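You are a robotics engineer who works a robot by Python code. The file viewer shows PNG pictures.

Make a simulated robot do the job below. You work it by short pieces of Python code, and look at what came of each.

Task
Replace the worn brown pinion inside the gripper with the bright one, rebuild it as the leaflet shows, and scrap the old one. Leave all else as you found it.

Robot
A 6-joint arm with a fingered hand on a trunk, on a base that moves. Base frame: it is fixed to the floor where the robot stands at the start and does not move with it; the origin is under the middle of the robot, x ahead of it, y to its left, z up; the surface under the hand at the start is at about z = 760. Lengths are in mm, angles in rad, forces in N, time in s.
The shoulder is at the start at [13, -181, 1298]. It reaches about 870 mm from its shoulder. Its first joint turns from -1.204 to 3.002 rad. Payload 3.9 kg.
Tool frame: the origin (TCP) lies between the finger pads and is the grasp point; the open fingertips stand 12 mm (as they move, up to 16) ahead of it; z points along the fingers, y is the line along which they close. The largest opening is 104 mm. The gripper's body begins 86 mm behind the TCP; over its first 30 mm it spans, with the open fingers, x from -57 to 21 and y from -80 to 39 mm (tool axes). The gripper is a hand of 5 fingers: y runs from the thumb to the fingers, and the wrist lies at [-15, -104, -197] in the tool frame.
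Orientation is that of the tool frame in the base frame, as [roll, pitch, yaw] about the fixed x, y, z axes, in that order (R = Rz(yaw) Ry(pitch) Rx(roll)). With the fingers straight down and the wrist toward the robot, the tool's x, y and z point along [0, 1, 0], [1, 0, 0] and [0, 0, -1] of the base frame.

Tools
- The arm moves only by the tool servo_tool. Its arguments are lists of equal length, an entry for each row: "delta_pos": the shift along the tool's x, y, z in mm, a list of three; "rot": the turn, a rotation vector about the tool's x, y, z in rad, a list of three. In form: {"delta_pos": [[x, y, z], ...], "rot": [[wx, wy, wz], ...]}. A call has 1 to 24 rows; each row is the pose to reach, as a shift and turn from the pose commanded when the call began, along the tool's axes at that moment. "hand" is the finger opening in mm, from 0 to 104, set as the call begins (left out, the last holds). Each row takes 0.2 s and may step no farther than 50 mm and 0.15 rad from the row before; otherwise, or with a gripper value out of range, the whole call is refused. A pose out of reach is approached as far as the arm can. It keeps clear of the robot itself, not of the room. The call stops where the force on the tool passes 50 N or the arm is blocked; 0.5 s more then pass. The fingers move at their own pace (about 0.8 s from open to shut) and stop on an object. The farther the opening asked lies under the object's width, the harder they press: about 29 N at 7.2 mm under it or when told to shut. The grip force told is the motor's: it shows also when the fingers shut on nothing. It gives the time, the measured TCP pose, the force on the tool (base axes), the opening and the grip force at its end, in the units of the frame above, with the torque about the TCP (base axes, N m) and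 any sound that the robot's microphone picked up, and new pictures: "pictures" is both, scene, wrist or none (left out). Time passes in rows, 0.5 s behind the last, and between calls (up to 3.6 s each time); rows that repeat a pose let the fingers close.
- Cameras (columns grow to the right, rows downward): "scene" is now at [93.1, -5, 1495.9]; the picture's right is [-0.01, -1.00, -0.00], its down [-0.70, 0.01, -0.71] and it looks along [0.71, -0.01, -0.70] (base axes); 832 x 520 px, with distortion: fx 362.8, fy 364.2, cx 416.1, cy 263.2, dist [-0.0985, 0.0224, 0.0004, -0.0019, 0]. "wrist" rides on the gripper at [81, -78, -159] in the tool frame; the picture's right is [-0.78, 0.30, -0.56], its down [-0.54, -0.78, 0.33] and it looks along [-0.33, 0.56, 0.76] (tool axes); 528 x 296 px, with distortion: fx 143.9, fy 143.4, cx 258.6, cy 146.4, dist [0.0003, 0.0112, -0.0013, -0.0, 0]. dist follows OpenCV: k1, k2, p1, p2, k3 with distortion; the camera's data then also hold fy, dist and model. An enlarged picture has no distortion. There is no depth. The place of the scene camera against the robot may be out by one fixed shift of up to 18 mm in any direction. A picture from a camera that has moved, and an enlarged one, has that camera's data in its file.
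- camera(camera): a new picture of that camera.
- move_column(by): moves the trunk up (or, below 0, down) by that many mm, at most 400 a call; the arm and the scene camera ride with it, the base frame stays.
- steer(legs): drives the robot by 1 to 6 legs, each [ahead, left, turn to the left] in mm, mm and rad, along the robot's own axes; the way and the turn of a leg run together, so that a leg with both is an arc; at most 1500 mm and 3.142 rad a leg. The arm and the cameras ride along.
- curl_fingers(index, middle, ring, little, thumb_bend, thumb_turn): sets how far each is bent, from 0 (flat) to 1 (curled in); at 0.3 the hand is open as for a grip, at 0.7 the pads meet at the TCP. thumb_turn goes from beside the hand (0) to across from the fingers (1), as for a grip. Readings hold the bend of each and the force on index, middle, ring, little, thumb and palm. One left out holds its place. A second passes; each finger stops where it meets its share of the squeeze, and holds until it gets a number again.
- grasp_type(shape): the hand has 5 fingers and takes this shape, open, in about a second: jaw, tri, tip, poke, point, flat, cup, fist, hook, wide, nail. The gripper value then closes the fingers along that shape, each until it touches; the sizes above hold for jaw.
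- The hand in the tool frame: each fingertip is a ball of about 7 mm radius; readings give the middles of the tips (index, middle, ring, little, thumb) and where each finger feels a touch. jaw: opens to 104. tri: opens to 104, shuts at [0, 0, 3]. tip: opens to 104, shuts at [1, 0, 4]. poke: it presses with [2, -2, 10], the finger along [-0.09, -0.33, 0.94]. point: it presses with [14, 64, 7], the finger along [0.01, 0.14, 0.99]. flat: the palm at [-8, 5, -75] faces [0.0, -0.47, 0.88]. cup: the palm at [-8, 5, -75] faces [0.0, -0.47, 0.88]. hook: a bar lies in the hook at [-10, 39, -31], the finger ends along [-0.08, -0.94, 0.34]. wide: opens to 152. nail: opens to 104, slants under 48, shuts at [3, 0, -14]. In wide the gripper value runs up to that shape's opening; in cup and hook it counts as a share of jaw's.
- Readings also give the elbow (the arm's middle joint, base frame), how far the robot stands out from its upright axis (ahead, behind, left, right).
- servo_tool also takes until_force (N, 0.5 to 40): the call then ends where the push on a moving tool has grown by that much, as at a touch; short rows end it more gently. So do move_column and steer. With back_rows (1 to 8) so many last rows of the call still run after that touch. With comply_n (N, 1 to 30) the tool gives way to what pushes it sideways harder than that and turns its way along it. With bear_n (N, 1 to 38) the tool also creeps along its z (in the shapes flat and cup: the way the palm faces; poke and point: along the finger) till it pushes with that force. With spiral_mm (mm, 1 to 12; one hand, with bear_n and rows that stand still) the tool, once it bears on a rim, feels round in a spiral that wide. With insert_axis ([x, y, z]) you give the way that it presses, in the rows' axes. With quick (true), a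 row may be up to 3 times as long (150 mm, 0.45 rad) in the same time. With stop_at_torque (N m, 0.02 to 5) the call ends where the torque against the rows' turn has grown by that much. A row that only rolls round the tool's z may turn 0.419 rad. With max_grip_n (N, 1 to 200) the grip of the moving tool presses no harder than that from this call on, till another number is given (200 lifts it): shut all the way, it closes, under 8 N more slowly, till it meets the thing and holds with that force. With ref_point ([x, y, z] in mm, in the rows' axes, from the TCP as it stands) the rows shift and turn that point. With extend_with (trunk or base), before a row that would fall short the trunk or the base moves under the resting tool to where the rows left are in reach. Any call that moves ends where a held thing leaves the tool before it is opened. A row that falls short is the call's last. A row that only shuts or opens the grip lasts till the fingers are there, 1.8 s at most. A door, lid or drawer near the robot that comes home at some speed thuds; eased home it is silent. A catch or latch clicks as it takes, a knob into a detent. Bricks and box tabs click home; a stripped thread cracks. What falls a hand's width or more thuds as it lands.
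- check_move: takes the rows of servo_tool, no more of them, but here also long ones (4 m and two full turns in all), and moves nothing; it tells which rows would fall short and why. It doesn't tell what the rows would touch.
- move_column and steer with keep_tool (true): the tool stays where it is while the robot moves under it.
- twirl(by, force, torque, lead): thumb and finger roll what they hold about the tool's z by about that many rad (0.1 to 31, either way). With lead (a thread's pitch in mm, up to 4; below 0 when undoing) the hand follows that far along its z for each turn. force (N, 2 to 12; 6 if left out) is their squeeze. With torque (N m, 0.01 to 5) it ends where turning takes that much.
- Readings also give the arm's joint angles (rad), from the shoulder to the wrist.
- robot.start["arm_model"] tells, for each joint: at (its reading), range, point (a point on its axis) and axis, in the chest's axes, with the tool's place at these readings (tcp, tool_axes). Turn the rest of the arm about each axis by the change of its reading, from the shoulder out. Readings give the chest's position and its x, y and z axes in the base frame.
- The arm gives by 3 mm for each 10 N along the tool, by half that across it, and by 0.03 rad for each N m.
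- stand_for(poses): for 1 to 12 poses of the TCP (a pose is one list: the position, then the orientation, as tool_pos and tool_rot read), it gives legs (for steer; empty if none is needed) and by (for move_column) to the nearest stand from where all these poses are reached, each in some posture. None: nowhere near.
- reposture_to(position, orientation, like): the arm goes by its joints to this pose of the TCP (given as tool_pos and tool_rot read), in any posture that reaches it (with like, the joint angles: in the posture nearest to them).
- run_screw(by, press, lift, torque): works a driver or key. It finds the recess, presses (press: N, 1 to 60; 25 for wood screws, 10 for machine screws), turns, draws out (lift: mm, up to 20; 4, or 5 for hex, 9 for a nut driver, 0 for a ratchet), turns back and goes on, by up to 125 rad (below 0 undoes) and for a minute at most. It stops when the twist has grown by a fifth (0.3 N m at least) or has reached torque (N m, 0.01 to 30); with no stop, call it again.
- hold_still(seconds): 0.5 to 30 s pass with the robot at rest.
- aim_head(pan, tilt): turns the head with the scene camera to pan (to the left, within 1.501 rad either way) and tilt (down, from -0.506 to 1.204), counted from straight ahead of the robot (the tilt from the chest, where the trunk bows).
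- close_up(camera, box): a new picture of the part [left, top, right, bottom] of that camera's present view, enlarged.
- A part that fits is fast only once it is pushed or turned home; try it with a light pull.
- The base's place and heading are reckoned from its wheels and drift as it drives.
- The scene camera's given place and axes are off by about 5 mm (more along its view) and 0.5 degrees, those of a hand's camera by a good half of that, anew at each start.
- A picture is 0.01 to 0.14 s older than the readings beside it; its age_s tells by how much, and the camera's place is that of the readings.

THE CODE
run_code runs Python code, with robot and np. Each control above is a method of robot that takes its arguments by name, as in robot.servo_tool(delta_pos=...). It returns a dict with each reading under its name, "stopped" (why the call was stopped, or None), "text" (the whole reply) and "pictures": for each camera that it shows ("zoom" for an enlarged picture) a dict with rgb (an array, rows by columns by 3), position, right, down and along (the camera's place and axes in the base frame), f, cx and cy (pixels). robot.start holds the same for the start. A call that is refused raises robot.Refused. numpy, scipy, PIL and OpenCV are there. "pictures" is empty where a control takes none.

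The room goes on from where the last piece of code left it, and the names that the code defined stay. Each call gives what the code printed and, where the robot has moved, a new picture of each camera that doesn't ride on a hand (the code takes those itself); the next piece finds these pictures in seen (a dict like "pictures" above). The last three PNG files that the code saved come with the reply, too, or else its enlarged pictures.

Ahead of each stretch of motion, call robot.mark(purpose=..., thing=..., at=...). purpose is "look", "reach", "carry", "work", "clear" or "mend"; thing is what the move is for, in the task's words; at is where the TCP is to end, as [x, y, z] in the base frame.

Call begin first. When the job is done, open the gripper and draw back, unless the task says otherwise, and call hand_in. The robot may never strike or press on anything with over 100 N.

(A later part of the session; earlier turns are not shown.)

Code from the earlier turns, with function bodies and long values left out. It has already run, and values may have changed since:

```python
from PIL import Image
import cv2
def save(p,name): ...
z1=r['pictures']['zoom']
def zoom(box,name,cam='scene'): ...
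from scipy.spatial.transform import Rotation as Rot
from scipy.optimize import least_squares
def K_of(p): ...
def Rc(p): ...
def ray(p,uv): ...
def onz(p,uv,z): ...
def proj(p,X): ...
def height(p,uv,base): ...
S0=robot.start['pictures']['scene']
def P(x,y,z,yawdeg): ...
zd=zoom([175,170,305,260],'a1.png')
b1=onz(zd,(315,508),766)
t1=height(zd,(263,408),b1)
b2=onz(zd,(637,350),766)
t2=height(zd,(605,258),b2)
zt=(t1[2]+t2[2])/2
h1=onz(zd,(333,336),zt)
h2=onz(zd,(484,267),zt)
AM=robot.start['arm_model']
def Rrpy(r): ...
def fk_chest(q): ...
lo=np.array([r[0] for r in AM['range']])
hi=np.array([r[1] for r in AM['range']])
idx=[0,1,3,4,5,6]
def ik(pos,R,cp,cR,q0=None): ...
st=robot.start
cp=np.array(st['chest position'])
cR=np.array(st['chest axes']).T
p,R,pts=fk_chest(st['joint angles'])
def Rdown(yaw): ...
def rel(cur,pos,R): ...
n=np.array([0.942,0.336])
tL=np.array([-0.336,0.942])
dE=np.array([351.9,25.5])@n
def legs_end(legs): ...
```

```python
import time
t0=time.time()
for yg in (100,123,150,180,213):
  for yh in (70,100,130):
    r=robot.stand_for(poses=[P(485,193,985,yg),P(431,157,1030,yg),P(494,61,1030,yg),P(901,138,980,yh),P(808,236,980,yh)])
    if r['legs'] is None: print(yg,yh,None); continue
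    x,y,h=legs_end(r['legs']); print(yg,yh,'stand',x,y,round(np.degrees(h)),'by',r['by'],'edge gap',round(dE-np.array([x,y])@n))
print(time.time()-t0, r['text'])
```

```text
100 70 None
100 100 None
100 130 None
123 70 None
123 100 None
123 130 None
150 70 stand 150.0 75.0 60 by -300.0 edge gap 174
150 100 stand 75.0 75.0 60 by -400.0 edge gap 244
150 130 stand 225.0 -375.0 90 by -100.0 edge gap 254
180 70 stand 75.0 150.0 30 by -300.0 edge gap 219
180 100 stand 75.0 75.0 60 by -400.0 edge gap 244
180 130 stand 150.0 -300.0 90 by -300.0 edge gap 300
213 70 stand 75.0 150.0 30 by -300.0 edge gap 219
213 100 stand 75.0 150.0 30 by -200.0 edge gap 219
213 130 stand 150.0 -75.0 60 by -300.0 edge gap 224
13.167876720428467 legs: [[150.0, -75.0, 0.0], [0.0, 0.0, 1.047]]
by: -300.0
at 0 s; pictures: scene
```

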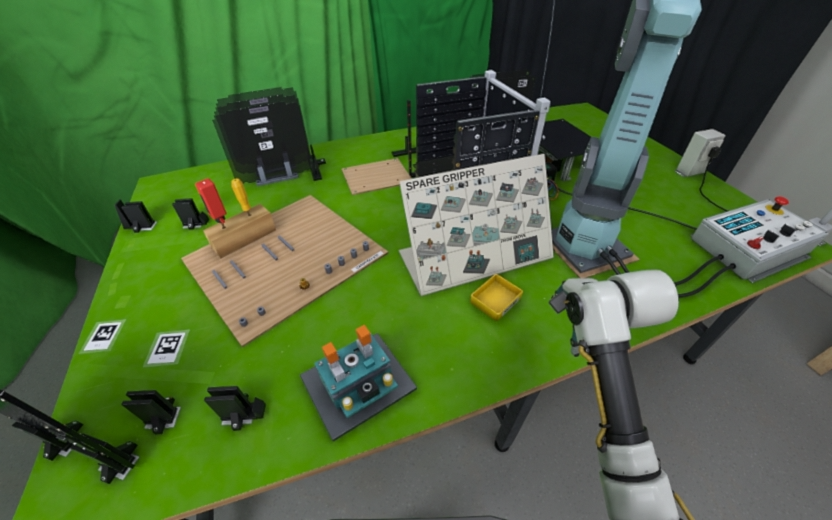

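```python
AX=np.array(AM['axis'],float); AX[idx]/=np.linalg.norm(AX[idx],axis=1)[:,None]; PT=np.array(AM['point'],float); Q0=np.array(AM['at'])
_R0=np.array(AM['tool_axes']).T; U,S,Vt=np.linalg.svd(_R0); _R0=U@Vt
def fkb(Q):
    N=len(Q); R=np.tile(np.eye(3),(N,1,1)); t=np.zeros((N,3)); ax=[];pt=[]
    for i in idx:
        ax.append(R@AX[i]); pt.append(R@PT[i]+t)
        Ri=Rot.from_rotvec((Q[:,i]-Q0[i])[:,None]*AX[i]).as_matrix()
        t=t+np.einsum('nij,nj->ni',R,PT[i]-Ri@PT[i]); R=R@Ri
    return R@np.array(AM['tcp'])+t,R@_R0,np.stack(ax,1),np.stack(pt,1)
def ikb(Pc,Rt,Qi=None,it=80):
    N=len(Pc); Q=np.tile(Q0,(N,1)) if Qi is None else np.array(np.broadcast_to(Qi,(N,7)),float)
    for k in range(it):
        p,R,ax,pt=fkb(Q)
        e=np.c_[Pc-p,200*Rot.from_matrix(Rt@R.transpose(0,2,1)).as_rotvec()]
        J=np.concatenate([np.cross(ax,p[:,None]-pt),200*ax],2).transpose(0,2,1)
        dq=np.einsum('nji,nj->ni',J,np.linalg.solve(J@J.transpose(0,2,1)+100*np.eye(6),e[...,None])[...,0])
        dq*=np.minimum(1,0.2/(np.abs(dq).max(1)+1e-9))[:,None]
        Q[:,idx]=np.clip(Q[:,idx]+dq,lo[idx],hi[idx])
    p,R,ax,pt=fkb(Q)
    err=np.linalg.norm(np.c_[Pc-p,200*Rot.from_matrix(Rt@R.transpose(0,2,1)).as_rotvec()],axis=1)
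    marg=np.minimum(Q[:,idx]-lo[idx],hi[idx]-Q[:,idx]).min(1)
    return Q,err,marg,pt
xs=np.arange(150,801,50); ys=np.arange(150,-651,-50)
for dz in (-470,-290,-190):
  print('TCP z rel chest',dz, 'rows x, cols y',ys)
  yaws=np.arange(30,211,15)
  G=np.array([(x,y,dz,w) for x in xs for y in ys for w in yaws],float)
  Rt=Rot.from_euler('xyz',np.c_[np.full(len(G),np.pi),np.zeros(len(G)),np.radians(G[:,3])]).as_matrix()
  Q,err,marg,pt=ikb(G[:,:3],Rt,it=60)
  ok=((err<1)&(marg>0.08)).reshape(len(xs),len(ys),len(yaws))
  for i in range(len(xs))[::-1]:
    print(xs[i],' '.join(('%3d-%3d'%(yaws[ok[i,j]].min(),yaws[ok[i,j]].max()) if ok[i,j].any() else '   .   ') for j in range(len(ys))))
```

```text
TCP z rel chest -470 rows x, cols y [ 150  100   50    0  -50 -100 -150 -200 -250 -300 -350 -400 -450 -500 -550 -600 -650]
800    .       .       .       .       .       .       .       .       .       .       .       .       .       .       .       .       .   
750    .       .       .       .       .       .       .       .       .       .       .       .       .       .       .       .       .   
700    .       .       .       .     75-105  75-120  60-120  60-105  60-105  60- 90  75- 75    .       .       .       .       .       .   
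650    .       .       .    120-150 105-150  60-150  30-150  30-150  30-135  30-135  30-120  30-105  45- 90    .       .       .       .   
600    .       .    165-165 135-180 120-180  90-180  30-180  30-165  30-165  30-150  30-135  30-135  30-120  30- 90  30- 75    .       .   
550    .       .    195-195 150-195 120-210 105-210  60-210  30-195  30-195  30-180  30-165  30-150  30-135  30-120  30-105  30- 75    .   
500    .       .       .    165-210 135-210 105-195  75-195  30-195  30-195  30-195  30-210  30-180  30-165  30-135  30-120  30- 90  30- 75
450    .       .       .       .    150-180 120-180  90-180  45-180  30-180  30-180  30-180  30-195  30-195  30-165  30-135  30-120  30- 90
400    .       .       .       .    165-180 135-180 105-180  60-180  30-180  30-195  30-195  30-195  30-195  30-195  30-150  30-135  30-105
350    .       .       .       .    180-180 135-180 105-180  75-180  30-195  30-195  30-195  30-195  30-195  30-195  30-195  30-150  30-120
300    .       .       .       .       .    135-165 105-180  75-195  30-195  30-210  30-210  30-210  30-210  30-195  30-195  30-165  30-120
250    .       .       .       .       .    150-180 120-180  90-195  45-210  30-210  30-210  30-210  30-210 165-210 150-210 135-195 105-135
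200    .       .       .       .       .    165-180 180-195 165-195  45-210  30-210  30-210  30-210 195-210 180-210 165-210 150-210 120-150
150    .       .       .       .       .       .       .    195-210  60-210  30-210  30- 30    .       .       .    195-210 165-210 135-165
TCP z rel chest -290 rows x, cols y [ 150  100   50    0  -50 -100 -150 -200 -250 -300 -350 -400 -450 -500 -550 -600 -650]
800    .       .       .       .       .       .       .       .       .       .       .       .       .       .       .       .       .   
750    .       .       .    105-105  90-120  60-120  60-120  45-120  45-105  45-105  60- 90    .       .       .       .       .       .   
700    .       .    150-150 135-150 105-150  75-150  30-150  30-150  30-135  30-135  30-120  30-105  30- 90  45- 60    .       .       .   
650    .       .    165-180 150-180 120-180  90-180  30-180  30-180  30-165  30-150  30-150  30-135  30-120  30-105  30- 90    .       .   
600    .       .    195-195 165-210 135-165 105-165  75-165  30-165  30-165  30-165  30-180  30-165  30-150  30-120  30-105  30- 90  30- 60
550    .       .       .       .    150-150 120-150  90-150  30-150  30-150  30-165  30-165  30-165  30-165  30-150  30-135  30-105  30- 90
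500    .       .       .       .       .       .    105-135  60-150  30-165  30-165  30-165  30-165  30-165  30-150  30-150  30-120  30-105
450    .       .       .       .       .       .    105-105  75-150  30-165  30-165  45-165  30-165  30-165  30-165  30-150  30-150  30-120
400    .       .       .       .       .       .       .     90-165  45-180  45-180  45-180  45-180  30-180 150-165 150-165 135-150 120-135
350    .       .       .       .       .       .       .    165-180 165-195 180-195 180-195 195-195 180-195 180-180 165-180 150-165 135-150
300    .       .       .       .       .       .       .    195-195 195-210 210-210 210-210    .       .    210-210 195-195 180-180 150-150
250    .       .       .       .       .       .       .       .       .       .       .       .       .       .       .    210-210 165-165
200    .       .       .       .       .       .       .       .       .       .       .       .       .       .       .       .       .   
150    .       .       .       .       .       .       .       .       .       .       .       .       .       .       .       .       .   
TCP z rel chest -190 rows x, cols y [ 150  100   50    0  -50 -100 -150 -200 -250 -300 -350 -400 -450 -500 -550 -600 -650]
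800    .       .       .       .       .       .       .       .       .       .       .       .       .       .       .       .       .   
750    .       .       .    120-120  90-120  60-120  45-120  45-120  45-120  45-105  45- 90  60- 60    .       .       .       .       .   
700    .       .    150-150 135-150 105-150  75-150  30-150  30-150  30-150  30-135  30-120  30-105  30- 90  45- 75    .       .       .   
650    .       .    165-180 150-180 120-180  90-165  45-165  30-150  30-165  30-165  30-150  30-135  30-120  30-105  30- 90  45- 60    .   
600    .       .       .       .    135-135 105-120  75-120  30-120  30-135  30-135  30-135  30-150  30-150  30-135  30-105  30- 90  30- 60
550    .       .       .       .       .       .     90- 90  45- 75  45- 60  90-135  60-135  45-135  30-135  30-135  30-135  30-105  30- 90
500    .       .       .       .       .       .       .       .    135-135 105-150  90-150  60-150  60-150  45-135  30-135  30-135  30-105
450    .       .       .       .       .       .       .       .    120-150  90-165  75-165  60-165  45-165 135-150  30-150  30-135  30-120
400    .       .       .       .       .       .       .    150-165 150-180 165-180 165-180 165-180 165-165 165-165 150-150 135-150 120-135
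350    .       .       .       .       .       .       .    180-180 180-195 180-195 195-195 195-195 195-195    .       .       .    135-135
300    .       .       .       .       .       .       .       .    195-210 210-210    .       .       .       .       .    180-180    .   
250    .       .       .       .       .       .       .       .       .       .       .       .       .       .       .       .    195-195
200    .       .       .       .       .       .       .       .       .       .       .       .       .       .       .       .       .   
150    .       .       .       .       .       .       .       .       .       .       .       .       .       .       .       .       .
at 0 s; pictures: none, as the robot has not moved
```

```python
zw=zoom([0,120,280,296],'a1.png','wrist'); zh=zoom([520,255,690,365],'a2.png'); zw2=zoom([200,100,360,240],'a3.png','wrist')
def tips(r):
    return np.array(r['tool_pos'])+np.array(r['fingertips'])@Rrpy(r['tool_rot']).T
print(tips(st)); print(proj(zh,tips(st))); print(proj(zw2,tips(st)))
```

```text
[[ 542.9  -294.59  935.67]
 [ 544.7  -311.58  934.25]
 [ 544.01 -328.49  938.64]
 [ 541.82 -342.81  957.42]
 [ 425.4  -300.41  936.34]]
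[[177.81 222.12]
 [213.66 220.6 ]
 [254.93 215.19]
 [302.79 191.34]
 [281.54 454.68]]
[[230.51  82.26]
 [246.95  93.41]
 [266.51 103.94]
 [297.04 108.44]
 [178.69 252.56]]
at 0 s; pictures: a1.png, a2.png, a3.png
```

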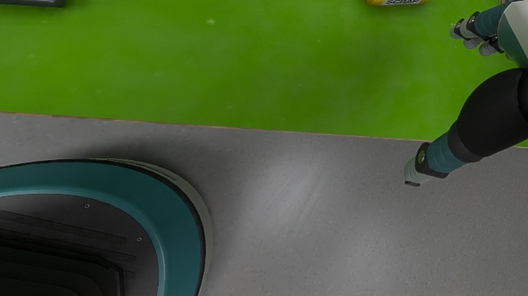

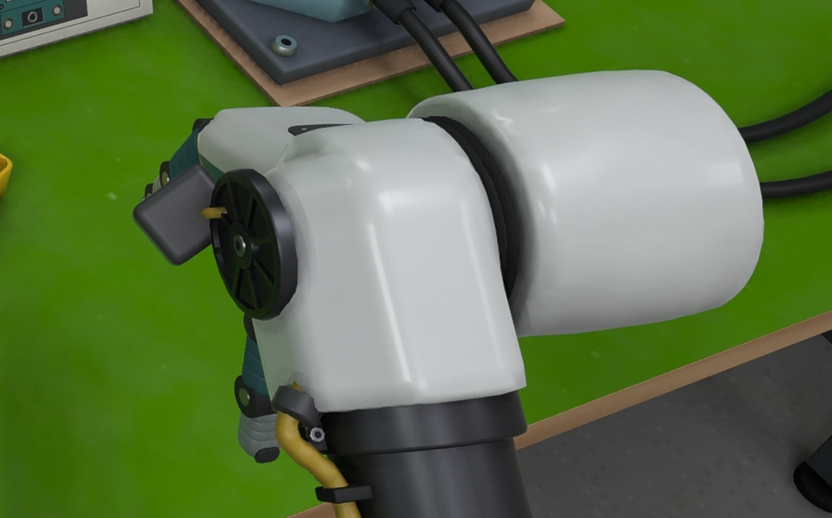

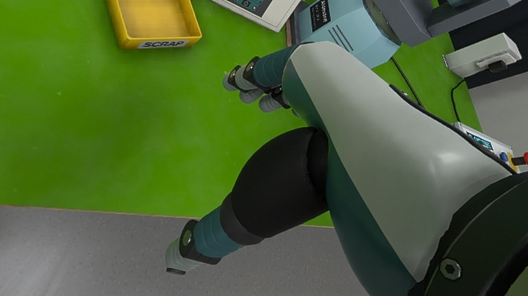

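```python
def Rz(a): c,s=np.cos(a),np.sin(a); return np.array([[c,-s,0],[s,c,0],[0,0,1.]])
def evalstand(x,y,h,dzt,pts,yaws):
    # returns margin [npts,nyaws]
    c=np.array([x,y,0])+Rz(h)@np.array([-25.5,-6,1297+dzt])
    G=np.array([(Rz(h).T@(np.array(p)-c)) for p in pts for w in yaws])
    W=np.array([np.radians(w)-h for p in pts for w in yaws])
    Rt=Rot.from_euler('xyz',np.c_[np.full(len(G),np.pi),np.zeros(len(G)),W]).as_matrix()
    Q,err,marg,pt=ikb(G,Rt,it=40)
    marg=np.minimum(marg,(Q[:,3]-0.35))
    return np.where(err<1,marg,-1).reshape(len(pts),len(yaws))
scr=[(482,192,1035),(428,156,1035),(491,61,1035),(545,97,1035),(428,156,985),(491,61,985)]
hol=[(808,236,955),(901,138,955),(901,138,995),(808,236,995)]
res=[]
t0=time.time()
for hd in (30,45,60,75):
  for gap in (170,210,250):
    for v in range(-350,151,50):
      for dzt in (50,-100):
        c=n*(dE-gap)+tL*v
        yaws=np.arange(hd+30,hd+181,15)
        m=evalstand(c[0],c[1],np.radians(hd),dzt,scr+hol,yaws)
        ms=m[:6].min(0); mh=m[6:].min(0)
        res.append((min(ms.max(),mh.max()),hd,gap,v,dzt,c[0],c[1],ms.max(),yaws[ms.argmax()],mh.max(),yaws[mh.argmax()]))
res.sort(reverse=True)
print(time.time()-t0)
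for r in res[:20]: print(np.array(r))
```

```text
26.68392848968506
[   0.11   75.    250.   -300.     50.    185.63 -252.34    0.11  195.      0.46  135.  ]
[   0.07   75.    210.   -300.     50.    223.31 -238.9     0.07  210.      0.75  150.  ]
[   0.05   75.    250.   -250.     50.    168.83 -205.24    0.05  210.      0.65  135.  ]
[   0.04   75.    210.   -350.     50.    240.11 -286.      0.04  210.      0.52  150.  ]
[   0.03   75.    250.   -350.     50.    202.43 -299.44    0.16  210.      0.03  135.  ]
[ -1.    75.   250.   150.    50.    34.43 171.56  -1.   105.    -1.   105.  ]
[  -1.     75.    250.    150.   -100.     34.43  171.56   -1.    105.     -1.    105.  ]
[ -1.    75.   250.   100.    50.    51.23 124.46  -1.   105.    -1.   105.  ]
[  -1.     75.    250.    100.   -100.     51.23  124.46   -1.    105.     -1.    105.  ]
[ -1.    75.   250.    50.    50.    68.03  77.36  -1.   105.    -1.   105.  ]
[  -1.     75.    250.     50.   -100.     68.03   77.36   -1.    105.     -1.    105.  ]
[ -1.    75.   250.     0.    50.    84.83  30.26  -1.   105.    -1.   105.  ]
[  -1.     75.    250.      0.   -100.     84.83   30.26   -1.    105.     -1.    105.  ]
[ -1.    75.   250.   -50.    50.   101.63 -16.84  -1.   105.     0.69 105.  ]
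[  -1.     75.    250.    -50.   -100.    101.63  -16.84   -1.    105.      0.35  180.  ]
[  -1.     75.    250.   -100.     50.    118.43  -63.94   -1.    105.      0.83  135.  ]
[  -1.     75.    250.   -100.   -100.    118.43  -63.94   -1.    105.      0.76  165.  ]
[  -1.     75.    250.   -150.     50.    135.23 -111.04   -1.    105.      0.8   135.  ]
[  -1.     75.    250.   -150.   -100.    135.23 -111.04   -1.    105.      0.54  150.  ]
[  -1.     75.    250.   -200.     50.    152.03 -158.14   -1.    105.      0.75  135.  ]
at 0 s; pictures: none, as the robot has not moved
```

```python
# leaflet top edge
A=onz(z1,(217,501),760);B=onz(z1,(654,381),760); e=(B-A)/np.linalg.norm(B-A)
for uv,base in (((146,128),A),((628,33),B)):
    o,v=ray(z1,uv); t=((base-o)@e)/(v@e); print('leaflet top',o+v*t,base)
res=[]
t0=time.time()
for hd in (60,68,75,82,90,98):
  for gap in (190,230,270,310):
    for v in range(-480,-179,30):
      for dzt in (50,):
        c=n*(dE-gap)+tL*v
        yaws=np.arange(hd+30,hd+181,10)
        m=evalstand(c[0],c[1],np.radians(hd),dzt,scr+hol,yaws)
        ms=m[:6].min(0); mh=m[6:].min(0)
        res.append((min(ms.max(),mh.max()),hd,gap,v,dzt,c[0],c[1],ms.max(),yaws[ms.argmax()],mh.max(),yaws[mh.argmax()]))
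res.sort(reverse=True)
print(time.time()-t0)
for r in res[:20]: print(np.array(r))
```

```text
leaflet top [ 872.11   28.21 1014.  ] [720.24 -24.01 760.  ]
leaflet top [1000.91 -368.51 1020.91] [ 855.84 -418.39  760.  ]
32.25523900985718
[   0.31   98.    230.   -450.     50.    254.87 -386.92    0.31  228.      0.41  148.  ]
[   0.3    98.    190.   -480.     50.    302.63 -401.74    0.3   218.      0.53  158.  ]
[   0.29   98.    230.   -420.     50.    244.79 -358.66    0.29  238.      0.61  148.  ]
[   0.27   90.    270.   -360.     50.    186.95 -315.58    0.27  230.      0.4   140.  ]
[   0.25   90.    230.   -420.     50.    244.79 -358.66    0.25  210.      0.38  150.  ]
[   0.24   98.    190.   -450.     50.    292.55 -373.48    0.24  228.      0.7   158.  ]
[   0.21   98.    270.   -390.     50.    197.03 -343.84    0.21  258.      0.45  148.  ]
[   0.21   90.    190.   -480.     50.    302.63 -401.74    0.21  210.      0.24  150.  ]
[   0.2    90.    270.   -330.     50.    176.87 -287.32    0.2   250.      0.57  140.  ]
[   0.2    82.    230.   -390.     50.    234.71 -330.4     0.2   212.      0.31  152.  ]
[   0.2    90.    230.   -390.     50.    234.71 -330.4     0.2   220.      0.57  150.  ]
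[   0.2    98.    190.   -420.     50.    282.47 -345.22    0.2   238.      0.81  148.  ]
[   0.2    90.    190.   -450.     50.    292.55 -373.48    0.2   210.      0.5   150.  ]
[   0.2    90.    190.   -420.     50.    282.47 -345.22    0.2   220.      0.67  150.  ]
[   0.2    98.    230.   -390.     50.    234.71 -330.4     0.2   258.      0.76  148.  ]
[   0.2    82.    270.   -330.     50.    176.87 -287.32    0.2   212.      0.32  142.  ]
[   0.19   98.    270.   -420.     50.    207.11 -372.1     0.35  238.      0.19  148.  ]
[   0.19   82.    270.   -300.     50.    166.79 -259.06    0.19  222.      0.49  132.  ]
[   0.18   98.    190.   -390.     50.    272.39 -316.96    0.18  248.      0.77  188.  ]
[   0.17   90.    230.   -360.     50.    224.63 -302.14    0.17  230.      0.72  150.  ]
at 0 s; pictures: none, as the robot has not moved
```

```python
zl=zoom([430,370,620,490],'a1.png'); zl2=zoom([0,380,280,520],'a2.png'); zl3=zoom([0,0,528,296],'a3.png','wrist')
print(onz(S0,(502,448),0),onz(S0,(690,360),0))
```

```text
[ 571.07 -347.37    0.  ] [  928.91 -1344.37     0.  ]
at 0 s; pictures: a1.png, a2.png, a3.png
```

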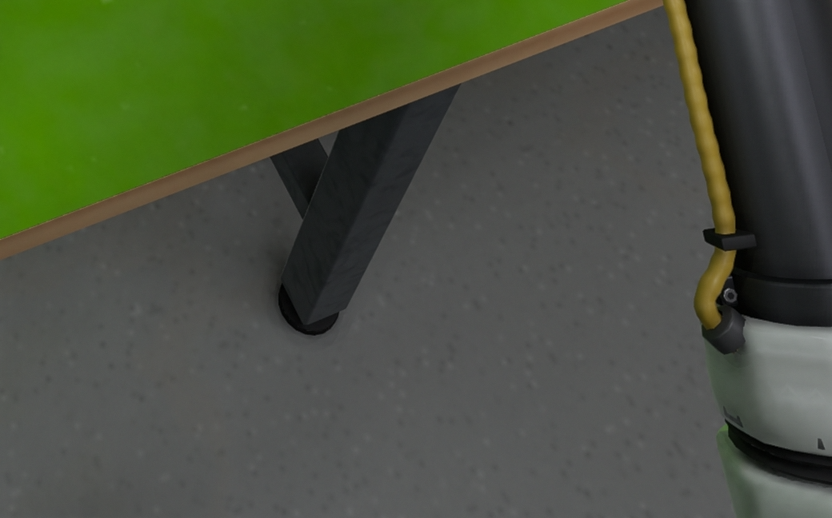

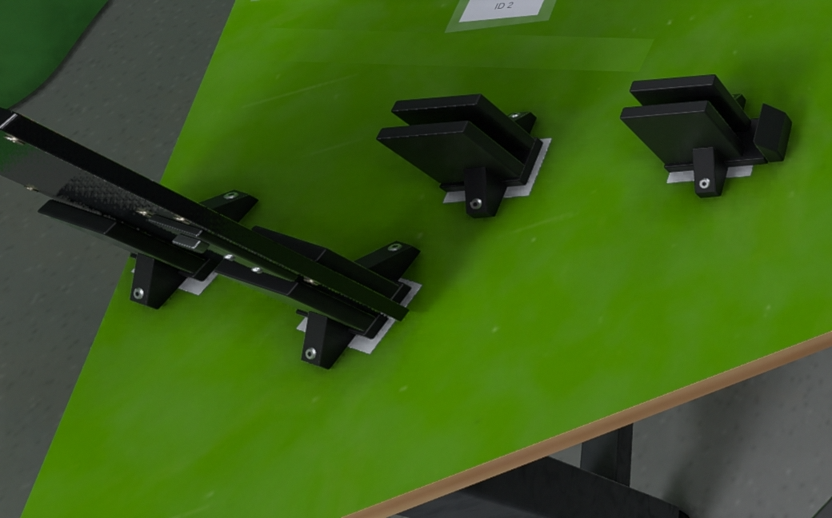

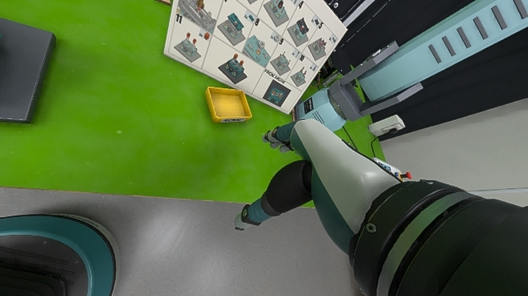

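```python
low=[(465,160,835),(455,158,880),(485,105,880),(463,127,815),(463,127,900),(750,291,785),(750,291,830),(560,-20,775),(520,-80,775),(520,-80,860),(610,60,775),(700,300,785)]
for (x,y,hd,dzt) in [(31,269,10,-100),(31,300,10,-100),(40,310,10,-100),(40,310,10,-50),(40,280,15,-100),(50,250,20,-100),(40,250,20,-150),(20,330,5,-100),(30,290,15,-150)]:
    m=evalstand(x,y,np.radians(hd),dzt,low,[123.5,105])
    print((x,y,hd,dzt),'gap',round(dE-np.array([x,y])@n),'v',round(np.array([x,y])@tL),m[:,0],m[5:7,1])
def virt(x,y,hd,dzt,pos,yaw):
    h=np.radians(hd); p=Rz(h).T@(np.array(pos,float)-[x,y,dzt])+[-2,3,0]; return p,Rdown(yaw-hd)
def chk(stand,lst):
    D=[];W=[]
    for pos,yaw in lst:
        p,R=virt(*stand,pos,yaw); d,w=rel(st,p,R); D.append(d);W.append(w)
    r=robot.check_move(delta_pos=D,rot=W); print(stand,r['text'].split('fingertips')[0])
chk((40,310,10,-100),[(p,123.5) for p in low])
for s,ys,yh in [((187,-316,90,50),220,140),((200,-330,90,50),215,145),((187,-316,90,50),200,140),((190,-290,85,50),215,140)]:
    chk(s,[(p,ys) for p in scr]+[(p,yh) for p in hol])
    print(evalstand(s[0],s[1],np.radians(s[2]),s[3],scr+hol,[ys,yh]).T)
```

```text
(31, 269, 10, -100) gap 220 v 243 [ 0.28  0.16  0.24  0.29  0.14 -1.    0.19  0.79  0.73  0.57  0.7   0.21] [-0.01  0.2 ]
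(31, 300, 10, -100) gap 210 v 272 [ 0.26  0.15  0.24  0.28  0.13 -0.02  0.3   0.83  0.8  -1.    0.72  0.26] [0.18 0.25]
(40, 310, 10, -100) gap 198 v 279 [ 0.23  0.11  0.21  0.25  0.1   0.24  0.32  0.81  0.79 -1.    0.73  0.27] [0.26 0.26]
(40, 310, 10, -50) gap 198 v 279 [ 0.33  0.2   0.3   0.37  0.18 -1.    0.21  0.95  0.92  0.71  0.81  0.28] [-0.06  0.27]
(40, 280, 15, -100) gap 208 v 250 [ 0.18  0.06  0.14  0.2   0.04  0.36  0.36  0.71  0.53 -1.    0.78  0.31] [0.3  0.29]
(50, 250, 20, -100) gap 209 v 219 [ 0.12  0.    0.05  0.13 -1.    0.39  0.39  0.58 -1.   -1.    0.7   0.33] [0.33 0.32]
(40, 250, 20, -150) gap 218 v 222 [ 0.05 -1.   -1.    0.05 -1.    0.4   0.4  -1.   -1.   -1.    0.63  0.34] [0.33 0.33]
(20, 330, 5, -100) gap 210 v 304 [ 0.35  0.23  0.36  0.38  0.24 -1.   -1.    0.76  0.88  0.82  0.7   0.24] [-1.    0.05]
(30, 290, 15, -150) gap 214 v 263 [ 0.11  0.01  0.11  0.13  0.    0.38  0.38  0.65 -1.   -1.    0.69  0.33] [0.32 0.32]
(40, 310, 10, -100) would fall short: row 10 (row 10: the arm can't take that pose from this posture; short by 39.0 mm and 0.0 rad; another posture of the arm reaches the last pose; with extend_with the robot looks for a place from which the rows are in reach)

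(187, -316, 90, 50) every row is in reach

[[ 0.39  0.3   0.22  0.44  0.41  0.3  -1.   -1.   -1.   -1.  ]
 [ 0.33  0.18  0.18  0.22  0.2   0.31  0.4   0.48  0.61  0.53]]
(200, -330, 90, 50) every row is in reach

[[ 0.38  0.28  0.22  0.43  0.41  0.3  -1.   -1.   -1.   -1.  ]
 [ 0.36  0.17  0.21  0.25  0.18  0.34  0.36  0.47  0.6   0.5 ]]
(187, -316, 90, 50) would fall short: row 4 (row 4: the arm can't take that pose from this posture; short by 67.0 mm and 0.0 rad; another posture of the arm reaches the last pose; with extend_with the robot looks for a place from which the rows are in reach)

[[ 0.42  0.3   0.14  0.33  0.45  0.23 -1.   -1.   -1.   -1.  ]
 [ 0.33  0.18  0.18  0.22  0.2   0.31  0.4   0.48  0.61  0.53]]
(190, -290, 85, 50) every row is in reach

[[ 0.31  0.21  0.17  0.38  0.34  0.25 -1.   -1.   -1.   -1.  ]
 [ 0.26  0.03  0.22  0.22  0.05  0.28  0.49  0.56  0.68  0.61]]
at 0 s; pictures: scene
```

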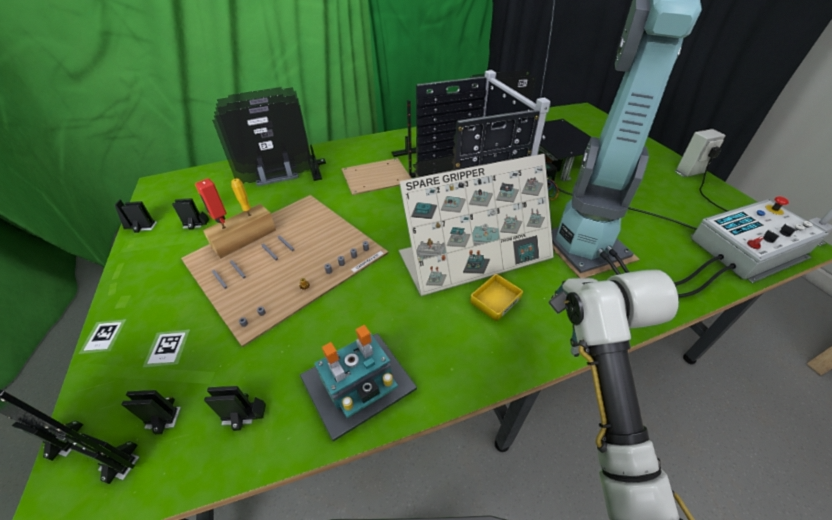

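```python
import pickle
V={}
V['g0']=zoom([290,315,430,445],'a1.png'); V['g0b']=zoom([310,320,405,400],'a2.png')
V['h0']=zoom([290,225,400,300],'x.png'); V['d0']=zd; V['s0']=S0; V['hand0']=zh
def show(p,name,box=None,scale=2,marks=None,grid=50):
    im=p['rgb'].copy(); H,W=im.shape[:2]
    if box is None: box=(0,0,W,H)
    l,t,r,b=[int(v) for v in box]; l=max(l,0);t=max(t,0);r=min(r,W);b=min(b,H)
    im=cv2.resize(im[t:b,l:r],None,fx=scale,fy=scale,interpolation=cv2.INTER_CUBIC)
    f=lambda u,v:(int(round((u-l+.5)*scale-.5)),int(round((v-t+.5)*scale-.5)))
    if grid:
        for u in range((l//grid+1)*grid,r,grid):
            x=f(u,0)[0]; cv2.line(im,(x,0),(x,8),(255,255,0),1); cv2.putText(im,str(u),(x-12,20),0,.4,(255,255,0),1)
        for v in range((t//grid+1)*grid,b,grid):
            y=f(0,v)[1]; cv2.line(im,(0,y),(8,y),(255,255,0),1); cv2.putText(im,str(v),(10,y+4),0,.4,(255,255,0),1)
    if marks is not None:
        for m in np.atleast_2d(marks): cv2.drawMarker(im,f(*m),(255,0,255),cv2.MARKER_CROSS,9,1)
    Image.fromarray(im).save(name)
g=V['g0']
b=onz(g,(314,497),760); print(b,height(g,(311,490),b))
b=onz(g,(333,366),768); t=height(g,(311,313),b); print(b,t)
show(g,'a3.png',(230,20,590,420),2.5)
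```

```text
[346.64 156.26 760.  ] [346.68 156.18 769.48]
[409.51 154.63 768.  ] [408.98 155.67 830.92]
at 0 s; pictures: a2.png, x.png, a3.png
```

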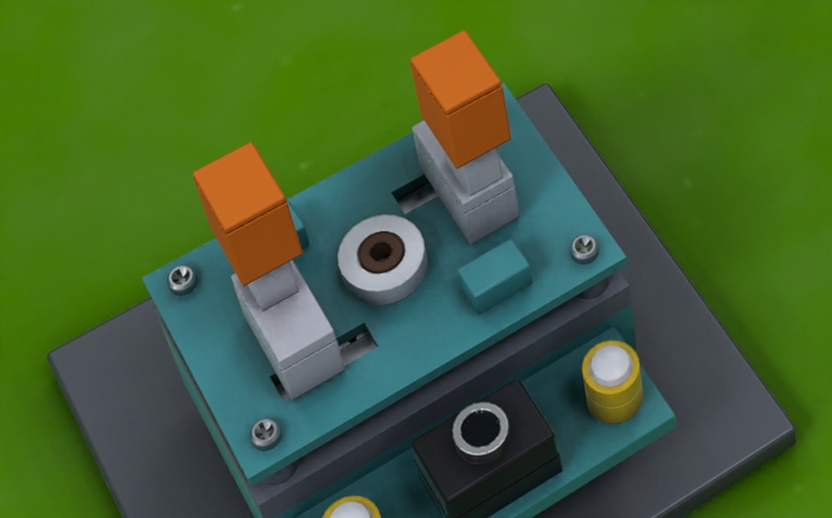

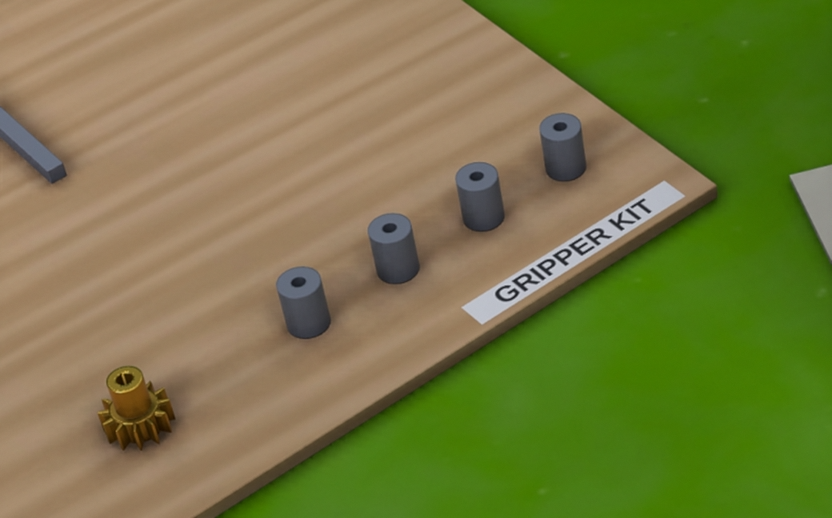

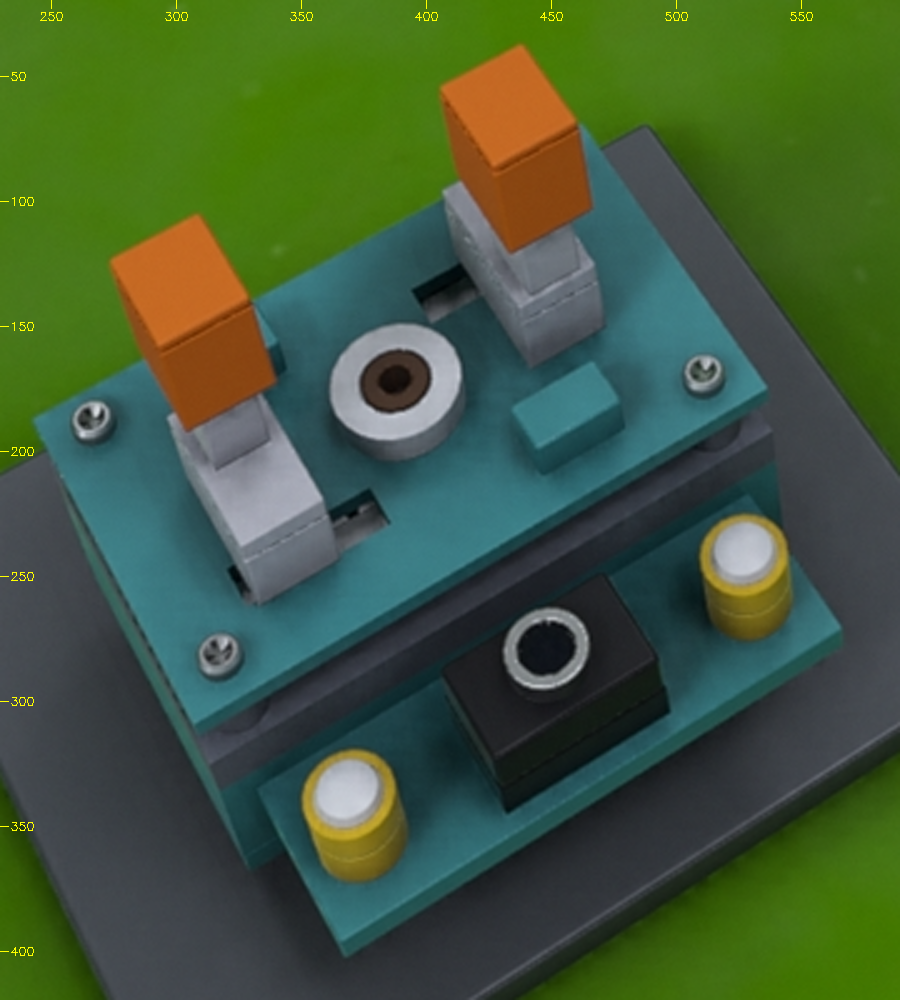

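```python
b=onz(g,(329,367),769.5); t=height(g,(308,310),b); print(b,t); zl_=t[2]
print('lid',[onz(g,u,zl_) for u in [(308,310),(536,174),(243,187)]])
b=onz(g,(442,166),zl_); print(b,height(g,(440,139),b),height(g,(428,86),b+np.array([-2,-1,0])))
b=onz(g,(334,261),zl_); print(b,height(g,(327,238),b))
b=onz(g,(446,208),zl_); print('lug',b,height(g,(444,197),b))
```

```text
[408.35 156.33 769.5 ] [408.37 156.3  835.49]
lid [array([408.37, 156.3 , 835.49]), array([482.55,  46.43, 835.49]), array([476.73, 201.54, 835.49])]
[487.99  97.08 835.49] [488.38  95.53 861.52] [486.02  95.93 913.74]
[434.17 147.17 835.49] [434.26 146.98 859.08]
lug [463.15  92.76 835.49] [463.17  92.69 846.68]
at 0 s; pictures: none, as the robot has not moved
```

```python
from scipy.spatial.transform import Slerp
class St: pass
C=St(); C.r=st; C.p=np.array(st['tool_pos']); C.R=Rrpy(st['tool_rot']); LOG=[]
def meas(r=None):
    r=r or C.r; return np.array(r['tool_pos']),Rrpy(r['tool_rot'])
def brief(r):
    p,R=meas(r); print('t',r['time_s'],'pos',p,'rpy',np.degrees(r['tool_rot']),'F',r['force'],'M',r['moment'],'w',r['grip_width'],'gf',r['grasp_force'],'ff',r['finger forces'],'stop',r['stopped'])
    known=('time_s','tool_pos','tool_rot','force','moment','grip_width','grasp_force','shape','bend','finger forces','fingertips','joint angles','elbow','trunk travel','robot x','stands out','chest','head pan')
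    for l in r['text'].split('\n'):
        if not l.startswith(known): print('   >',l)
def upd(r,sync=True,quiet=False):
    C.r=r; LOG.append({k:v for k,v in r.items() if k!='pictures'})
    if sync: C.p,C.R=meas(r)
    if not quiet: brief(r)
    return r
def mkrows(wps,step=40,rstep=0.12,blend=15,ease=True):
    P_=[C.p]+[np.array(w[0],float) for w in wps]; R_=[C.R]
    for w in wps: R_.append(R_[-1] if len(w)<2 or w[1] is None else w[1])
    L=[max(np.linalg.norm(P_[i+1]-P_[i])/step,np.linalg.norm(Rot.from_matrix(R_[i].T@R_[i+1]).as_rotvec())/rstep,1e-6) for i in range(len(wps))]
    s=np.r_[0,np.cumsum(L)]; T=s[-1]
    N=int(np.ceil(T+(1.0 if ease and T>1 else 0)-1e-6)); N=max(N,1)
    if ease and N>2:
        w=np.ones(N); w[0]=.55; w[-1]=.45; ss=np.cumsum(w)/w.sum()*T
    else: ss=np.arange(1,N+1)/N*T
    ss=np.clip(ss,0,T)
    sl=Slerp(s,Rot.from_matrix(np.array(R_))); P_=np.array(P_)
    pos=np.array([np.interp(ss,s,P_[:,k]) for k in range(3)]).T
    return pos,sl(ss).as_matrix()
def send(pos,Rs,quiet=False,**kw):
    D=[(C.R.T@(p-C.p)).tolist() for p in pos]; W=[Rot.from_matrix(C.R.T@R).as_rotvec().tolist() for R in Rs]
    kw.setdefault('pictures','none')
    r=robot.servo_tool(delta_pos=D,rot=W,**kw)
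    special=r['stopped'] or any(k in kw for k in ('bear_n','comply_n'))
    if not special: C.p=np.array(pos[-1]);C.R=np.array(Rs[-1])
    return upd(r,sync=bool(special),quiet=quiet)
def go(*wps,step=40,rstep=0.12,hold=0,ease=True,**kw):
    pos,Rs=mkrows(wps,step,rstep,ease=ease); pos=list(pos)+[pos[-1]]*hold; Rs=list(Rs)+[Rs[-1]]*hold
    while len(pos)>24:
        r=send(pos[:24],Rs[:24],**kw); pos=pos[24:];Rs=Rs[24:]
        if r['stopped']: return r
    return send(pos,Rs,**kw)
def check(*wps):
    D=[];W=[];R=C.R
    for w in wps:
        if len(w)>1 and w[1] is not None: R=w[1]
        D.append((C.R.T@(np.array(w[0])-C.p)).tolist());W.append(Rot.from_matrix(C.R.T@R).as_rotvec().tolist())
    t=robot.check_move(delta_pos=D,rot=W)['text'].split('fingertips')[0].strip(); print(t); return t
def mark(purpose,thing,at): robot.mark(purpose=purpose,thing=thing,at=[float(round(v,1)) for v in at])
# hand to its pre-grasp place for the stand (10,320,8 deg)
A1=(10,320,8,0)
p,R=virt(*A1,(505,70,985),123.5); print(p)
mark('reach','gripper finger',(505,70,985))
go((p,R))
r=upd(robot.steer(legs=[[12+22,317-2,np.radians(8)-0.003]])); print(r['robot x, y, heading'],r['chest position'],r['chest axes'])
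```

```text
[ 453.39 -313.46  985.  ]
t 2.0 pos [ 451.8 -311.6  985. ] rpy [179.85  -0.17 115.34] F [-0.3, 0.1, 0.2] M [0.01, 0.01, -0.03] w 103.4 gf 0.1 ff [0.1, 0.0, 0.1, 0.0, 0.1, 0.0] stop None
   > joints allow a turn about the tool's z of: [1.92, -1.047]
t 4.7 pos [501.1  71.4 985.9] rpy [179.91  -0.17 122.9 ] F [0.1, 0.0, 0.0] M [0.01, 0.02, -0.01] w 103.4 gf 0.1 ff [0.0, 0.1, 0.0, 0.0, 0.1, 0.0] stop None
[11.7, 320.3, 0.129] [-11.5, 313.5, 1296.1] [[0.9912, 0.1322, -0.0102], [-0.1322, 0.9912, 0.0024], [0.0105, -0.001, 0.9999]]
at 5 s; pictures: scene
```

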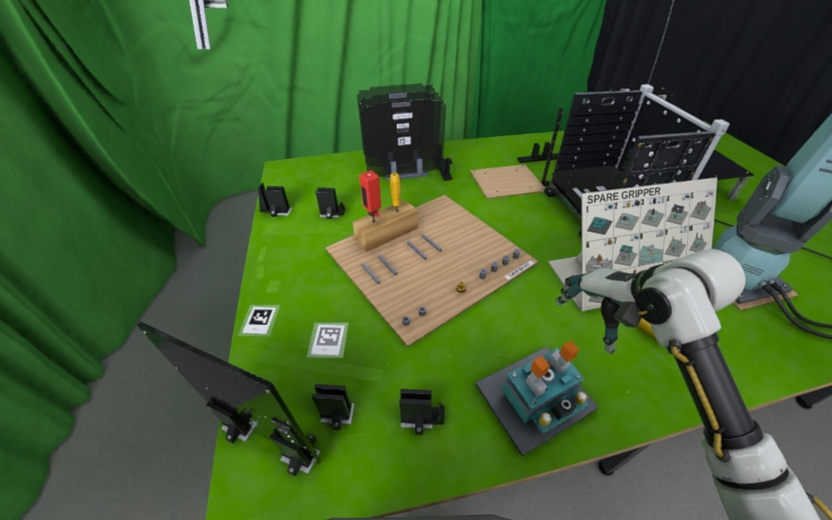

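```python
def zat(X,name,cam='scene',w=None):
    p=robot.camera(camera=cam)['pictures'][cam]; u,v=proj(p,X); H,W=p['rgb'].shape[:2]
    w=w or W/6; h=w*H/W
    l=min(max(u-w/2,0),W-w); t=min(max(v-h/2,0),H-h)
    z=zoom([l,t,l+w,t+h],name,cam); z['tool']=meas(); z['tips']=tips(C.r); z['cam']=cam; return z
V['s1']=seen['scene']
V['g1']=zat((462,127,840),'a1.png')
V['w1']=zat((462,127,840),'a2.png','wrist',w=110)
V['w1f']=robot.camera(camera='wrist')['pictures']['wrist']; show(V['w1f'],'a3.png',scale=1.8,marks=proj(V['w1f'],tips(C.r)))
```

```text
at 5 s; pictures: a1.png, a2.png, a3.png
```

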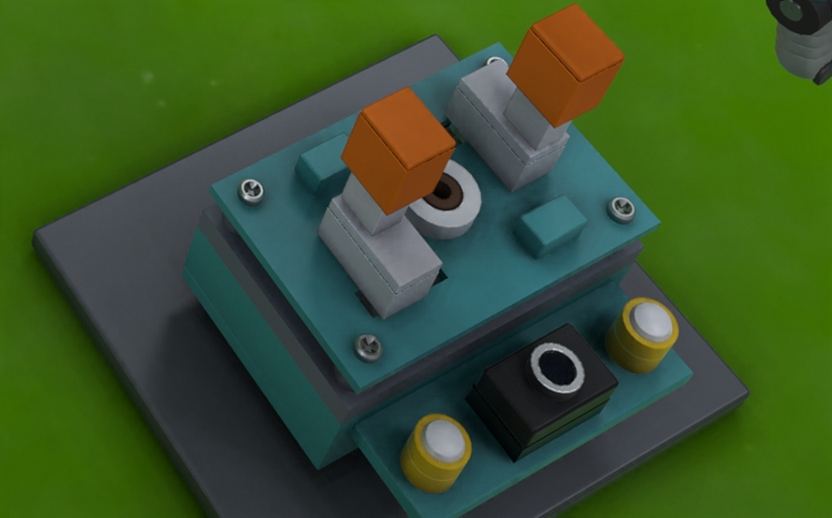

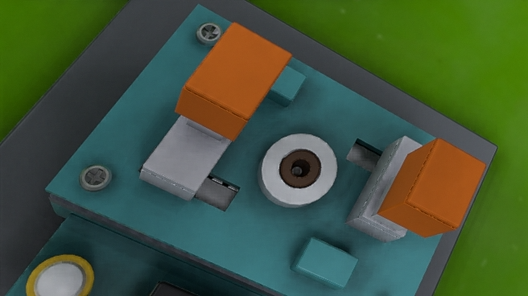

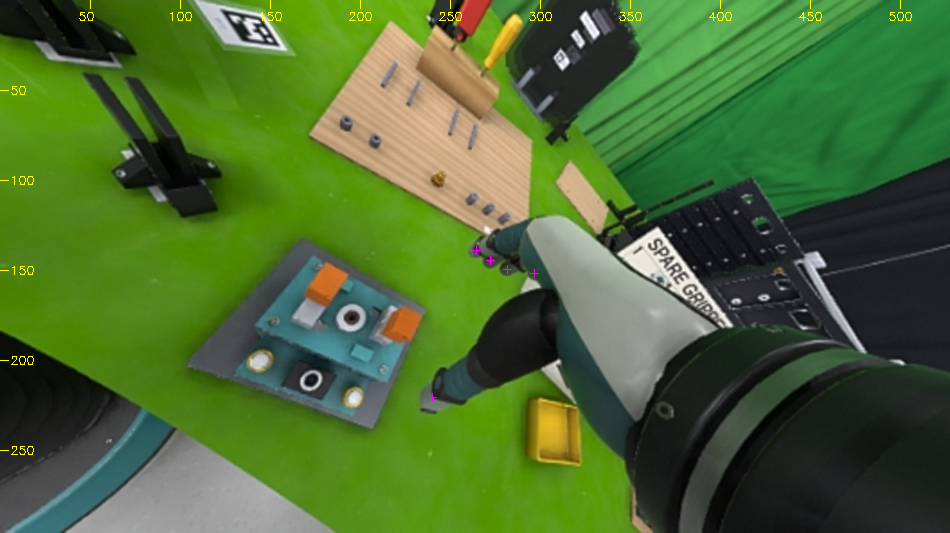

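```python
def tri(obs):
    A=np.zeros((3,3));b=np.zeros(3);rs=[]
    for p,uv in obs:
        o,v=ray(p,uv);M=np.eye(3)-np.outer(v,v);A+=M;b+=M@o;rs.append((M,o))
    X=np.linalg.solve(A,b); return X,max(np.linalg.norm(M@(X-o)) for M,o in rs)
F={'g0b':dict(FL=(247,471),FR=(626,256),BL=(143,277),sBL=(181,277),sFL=(265,431),sFR=(585,246),brg=(382,252),L1=(195,174),L2=(251,143),L3=(286,198),L4=(224,229),R1=(412,58),R2=(464,31),R3=(502,82),R4=(447,109)),
 'g1':dict(FL=(356,385),FR=(661,221),BL=(211,186),BR=(499,43),sBL=(252,189),sFL=(369,346),sFR=(622,208),brg=(443,190),L1=(358,112),L2=(408,88),L3=(456,143),L4=(406,167),R1=(531,27),R2=(575,4),R3=(624,53),R4=(579,78)),
 'w1':dict(FL=(46,190),BL=(199,4),BR=(490,167),sBL=(209,33),sFL=(95,177),brg=(299,168),L4=(185,86),L1=(232,22),L2=(293,54),L3=(248,119),R4=(407,202),R1=(439,137),R2=(487,163),R3=(457,230))}
for k in F['g1']:
    s=k
    for a,b in (('g0b','g1'),('g1','w1'),('g0b','w1')):
        if k in F[a] and k in F[b]:
            X,e=tri([(V[a],F[a][k]),(V[b],F[b][k])]); s+='  %s %s %.1f'%(a+b,X,e)
    print(s)
V['hand1']=zat(tips(C.r)[[0,4]].mean(0),'x.png')
show(V['hand1'],'a1.png',scale=1.3,marks=proj(V['hand1'],tips(C.r)))
V['whand1']=zat(tips(C.r)[0],'x.png','wrist',w=60); show(V['whand1'],'a2.png',scale=1.6,marks=proj(V['whand1'],tips(C.r)))
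V['whand1t']=zat(tips(C.r)[4],'x.png','wrist',w=60); show(V['whand1t'],'a3.png',scale=1.6,marks=proj(V['whand1t'],tips(C.r)))
```

```text
FL  g0bg1 [403.53 152.77 854.47] 1.6  g1w1 [400.68 148.38 854.56] 6.2  g0bw1 [395.54 145.45 868.12] 3.8
FR  g0bg1 [471.65  44.34 857.42] 2.1
BL  g0bg1 [467.53 195.29 855.2 ] 2.2  g1w1 [469.18 191.74 848.64] 4.6  g0bw1 [463.31 190.4  856.99] 3.9
BR  g1w1 [560.88  71.17 818.29] 4.6
sBL  g0bg1 [465.39 182.24 859.3 ] 2.5  g1w1 [466.5  178.31 853.54] 5.2  g0bw1 [459.43 176.42 864.08] 3.9
sFL  g0bg1 [414.41 148.43 858.75] 2.2  g1w1 [412.86 144.53 858.46] 5.4  g0bw1 [407.84 142.65 867.74] 3.4
sFR  g0bg1 [474.17  57.23 859.1 ] 2.0
brg  g0bg1 [469.06 119.38 866.23] 2.4  g1w1 [468.74 115.08 863.41] 5.3  g0bw1 [458.51 113.46 881.58] 3.0
L1  g0bg1 [456.54 163.3  930.04] 2.0  g1w1 [456.24 159.65 925.69] 5.2  g0bw1 [447.73 156.44 939.68] 3.6
L2  g0bg1 [464.42 147.86 933.94] 2.2  g1w1 [466.83 143.21 926.38] 4.9  g0bw1 [456.24 141.07 943.23] 4.0
L3  g0bg1 [446.89 135.34 933.09] 2.3  g1w1 [446.35 130.89 929.85] 5.7  g0bw1 [437.11 128.5  945.59] 3.5
L4  g0bg1 [437.46 151.43 932.24] 2.1  g1w1 [436.79 146.9  928.43] 5.9  g0bw1 [428.96 144.23 942.38] 4.0
R1  g0bg1 [493.53 104.88 932.69] 1.6  g1w1 [497.88  98.37 921.57] 5.0  g0bw1 [473.78  97.8  960.31] 2.2
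R2  g0bg1 [502.29  90.02 934.62] 2.1  g1w1 [509.41  81.88 920.58] 5.1  g0bw1 [481.65  84.11 962.22] 2.0
R3  g0bg1 [485.55  77.42 933.24] 2.6  g1w1 [484.73  71.67 930.35] 6.8  g0bw1 [466.22  72.53 958.69] 1.6
R4  g0bg1 [476.08  92.83 932.23] 1.9  g1w1 [475.87  87.03 927.37] 6.3  g0bw1 [458.17  86.76 957.76] 2.1
at 5 s; pictures: a2.png, x.png, a3.png
```

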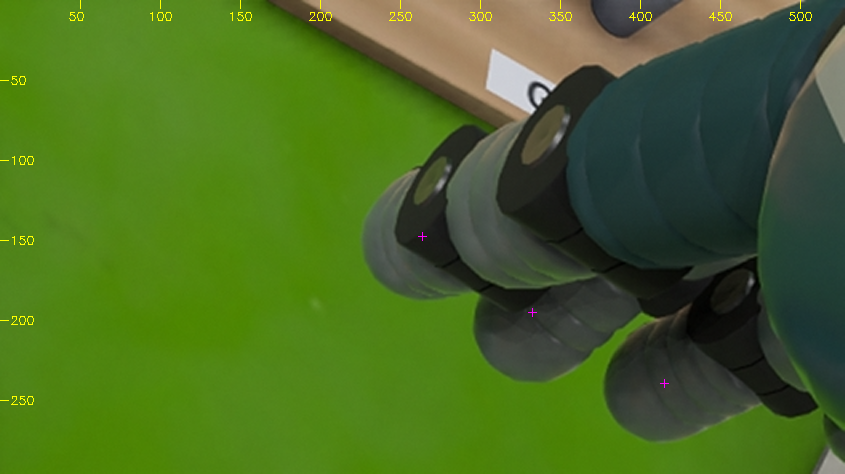

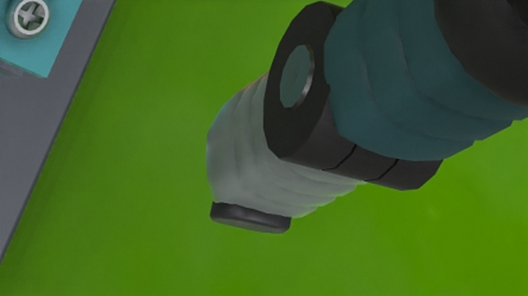

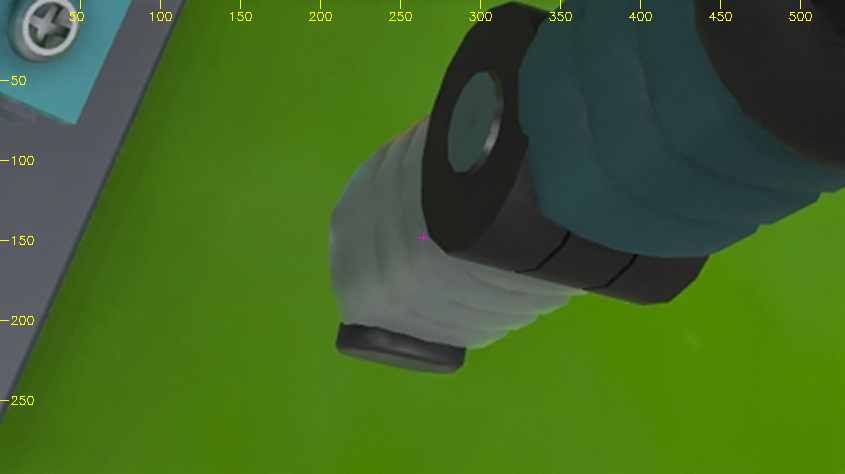

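```python
def zoom(box,name=None,cam='scene'):
    r=robot.close_up(camera=cam,box=[float(b) for b in box]); z=r['pictures']['zoom']
    if name: save(z,name)
    return z
T=tips(C.r)
V['hand1i']=zat(T[1],None,w=70); show(V['hand1i'],'a1.png',scale=1.2,marks=proj(V['hand1i'],T))
V['hand1t']=zat(T[4],None,w=70); show(V['hand1t'],'a2.png',scale=1.2,marks=proj(V['hand1t'],T))
print(proj(V['hand1i'],T),proj(V['hand1t'],T),V['hand1i']['f'])
for i in range(3):
    r=robot.camera(camera='wrist'); print(r.keys()); 
print(C.r['fingertips'],st['fingertips'])
```

```text
[[340.13 294.31]
 [409.82 256.23]
 [499.89 207.04]
 [614.55 111.47]
 [951.89 858.07]] [[-174.68 -281.81]
 [-108.35 -318.06]
 [ -22.6  -364.89]
 [  86.55 -455.86]
 [ 407.67  254.85]] 4036.2
dict_keys(['stopped', 'text', 'taken', 'pictures'])
dict_keys(['stopped', 'text', 'taken', 'pictures'])
dict_keys(['stopped', 'text', 'taken', 'pictures'])
[[5.6, 58.0, 2.7], [-11.4, 59.8, 4.1], [-28.3, 59.1, -0.3], [-42.6, 56.9, -19.1], [-0.2, -59.5, 2.1]] [[5.6, 58.0, 2.7], [-11.4, 59.8, 4.1], [-28.3, 59.1, -0.3], [-42.6, 56.9, -19.1], [-0.2, -59.5, 2.1]]
at 5 s; pictures: a1.png, a2.png
```

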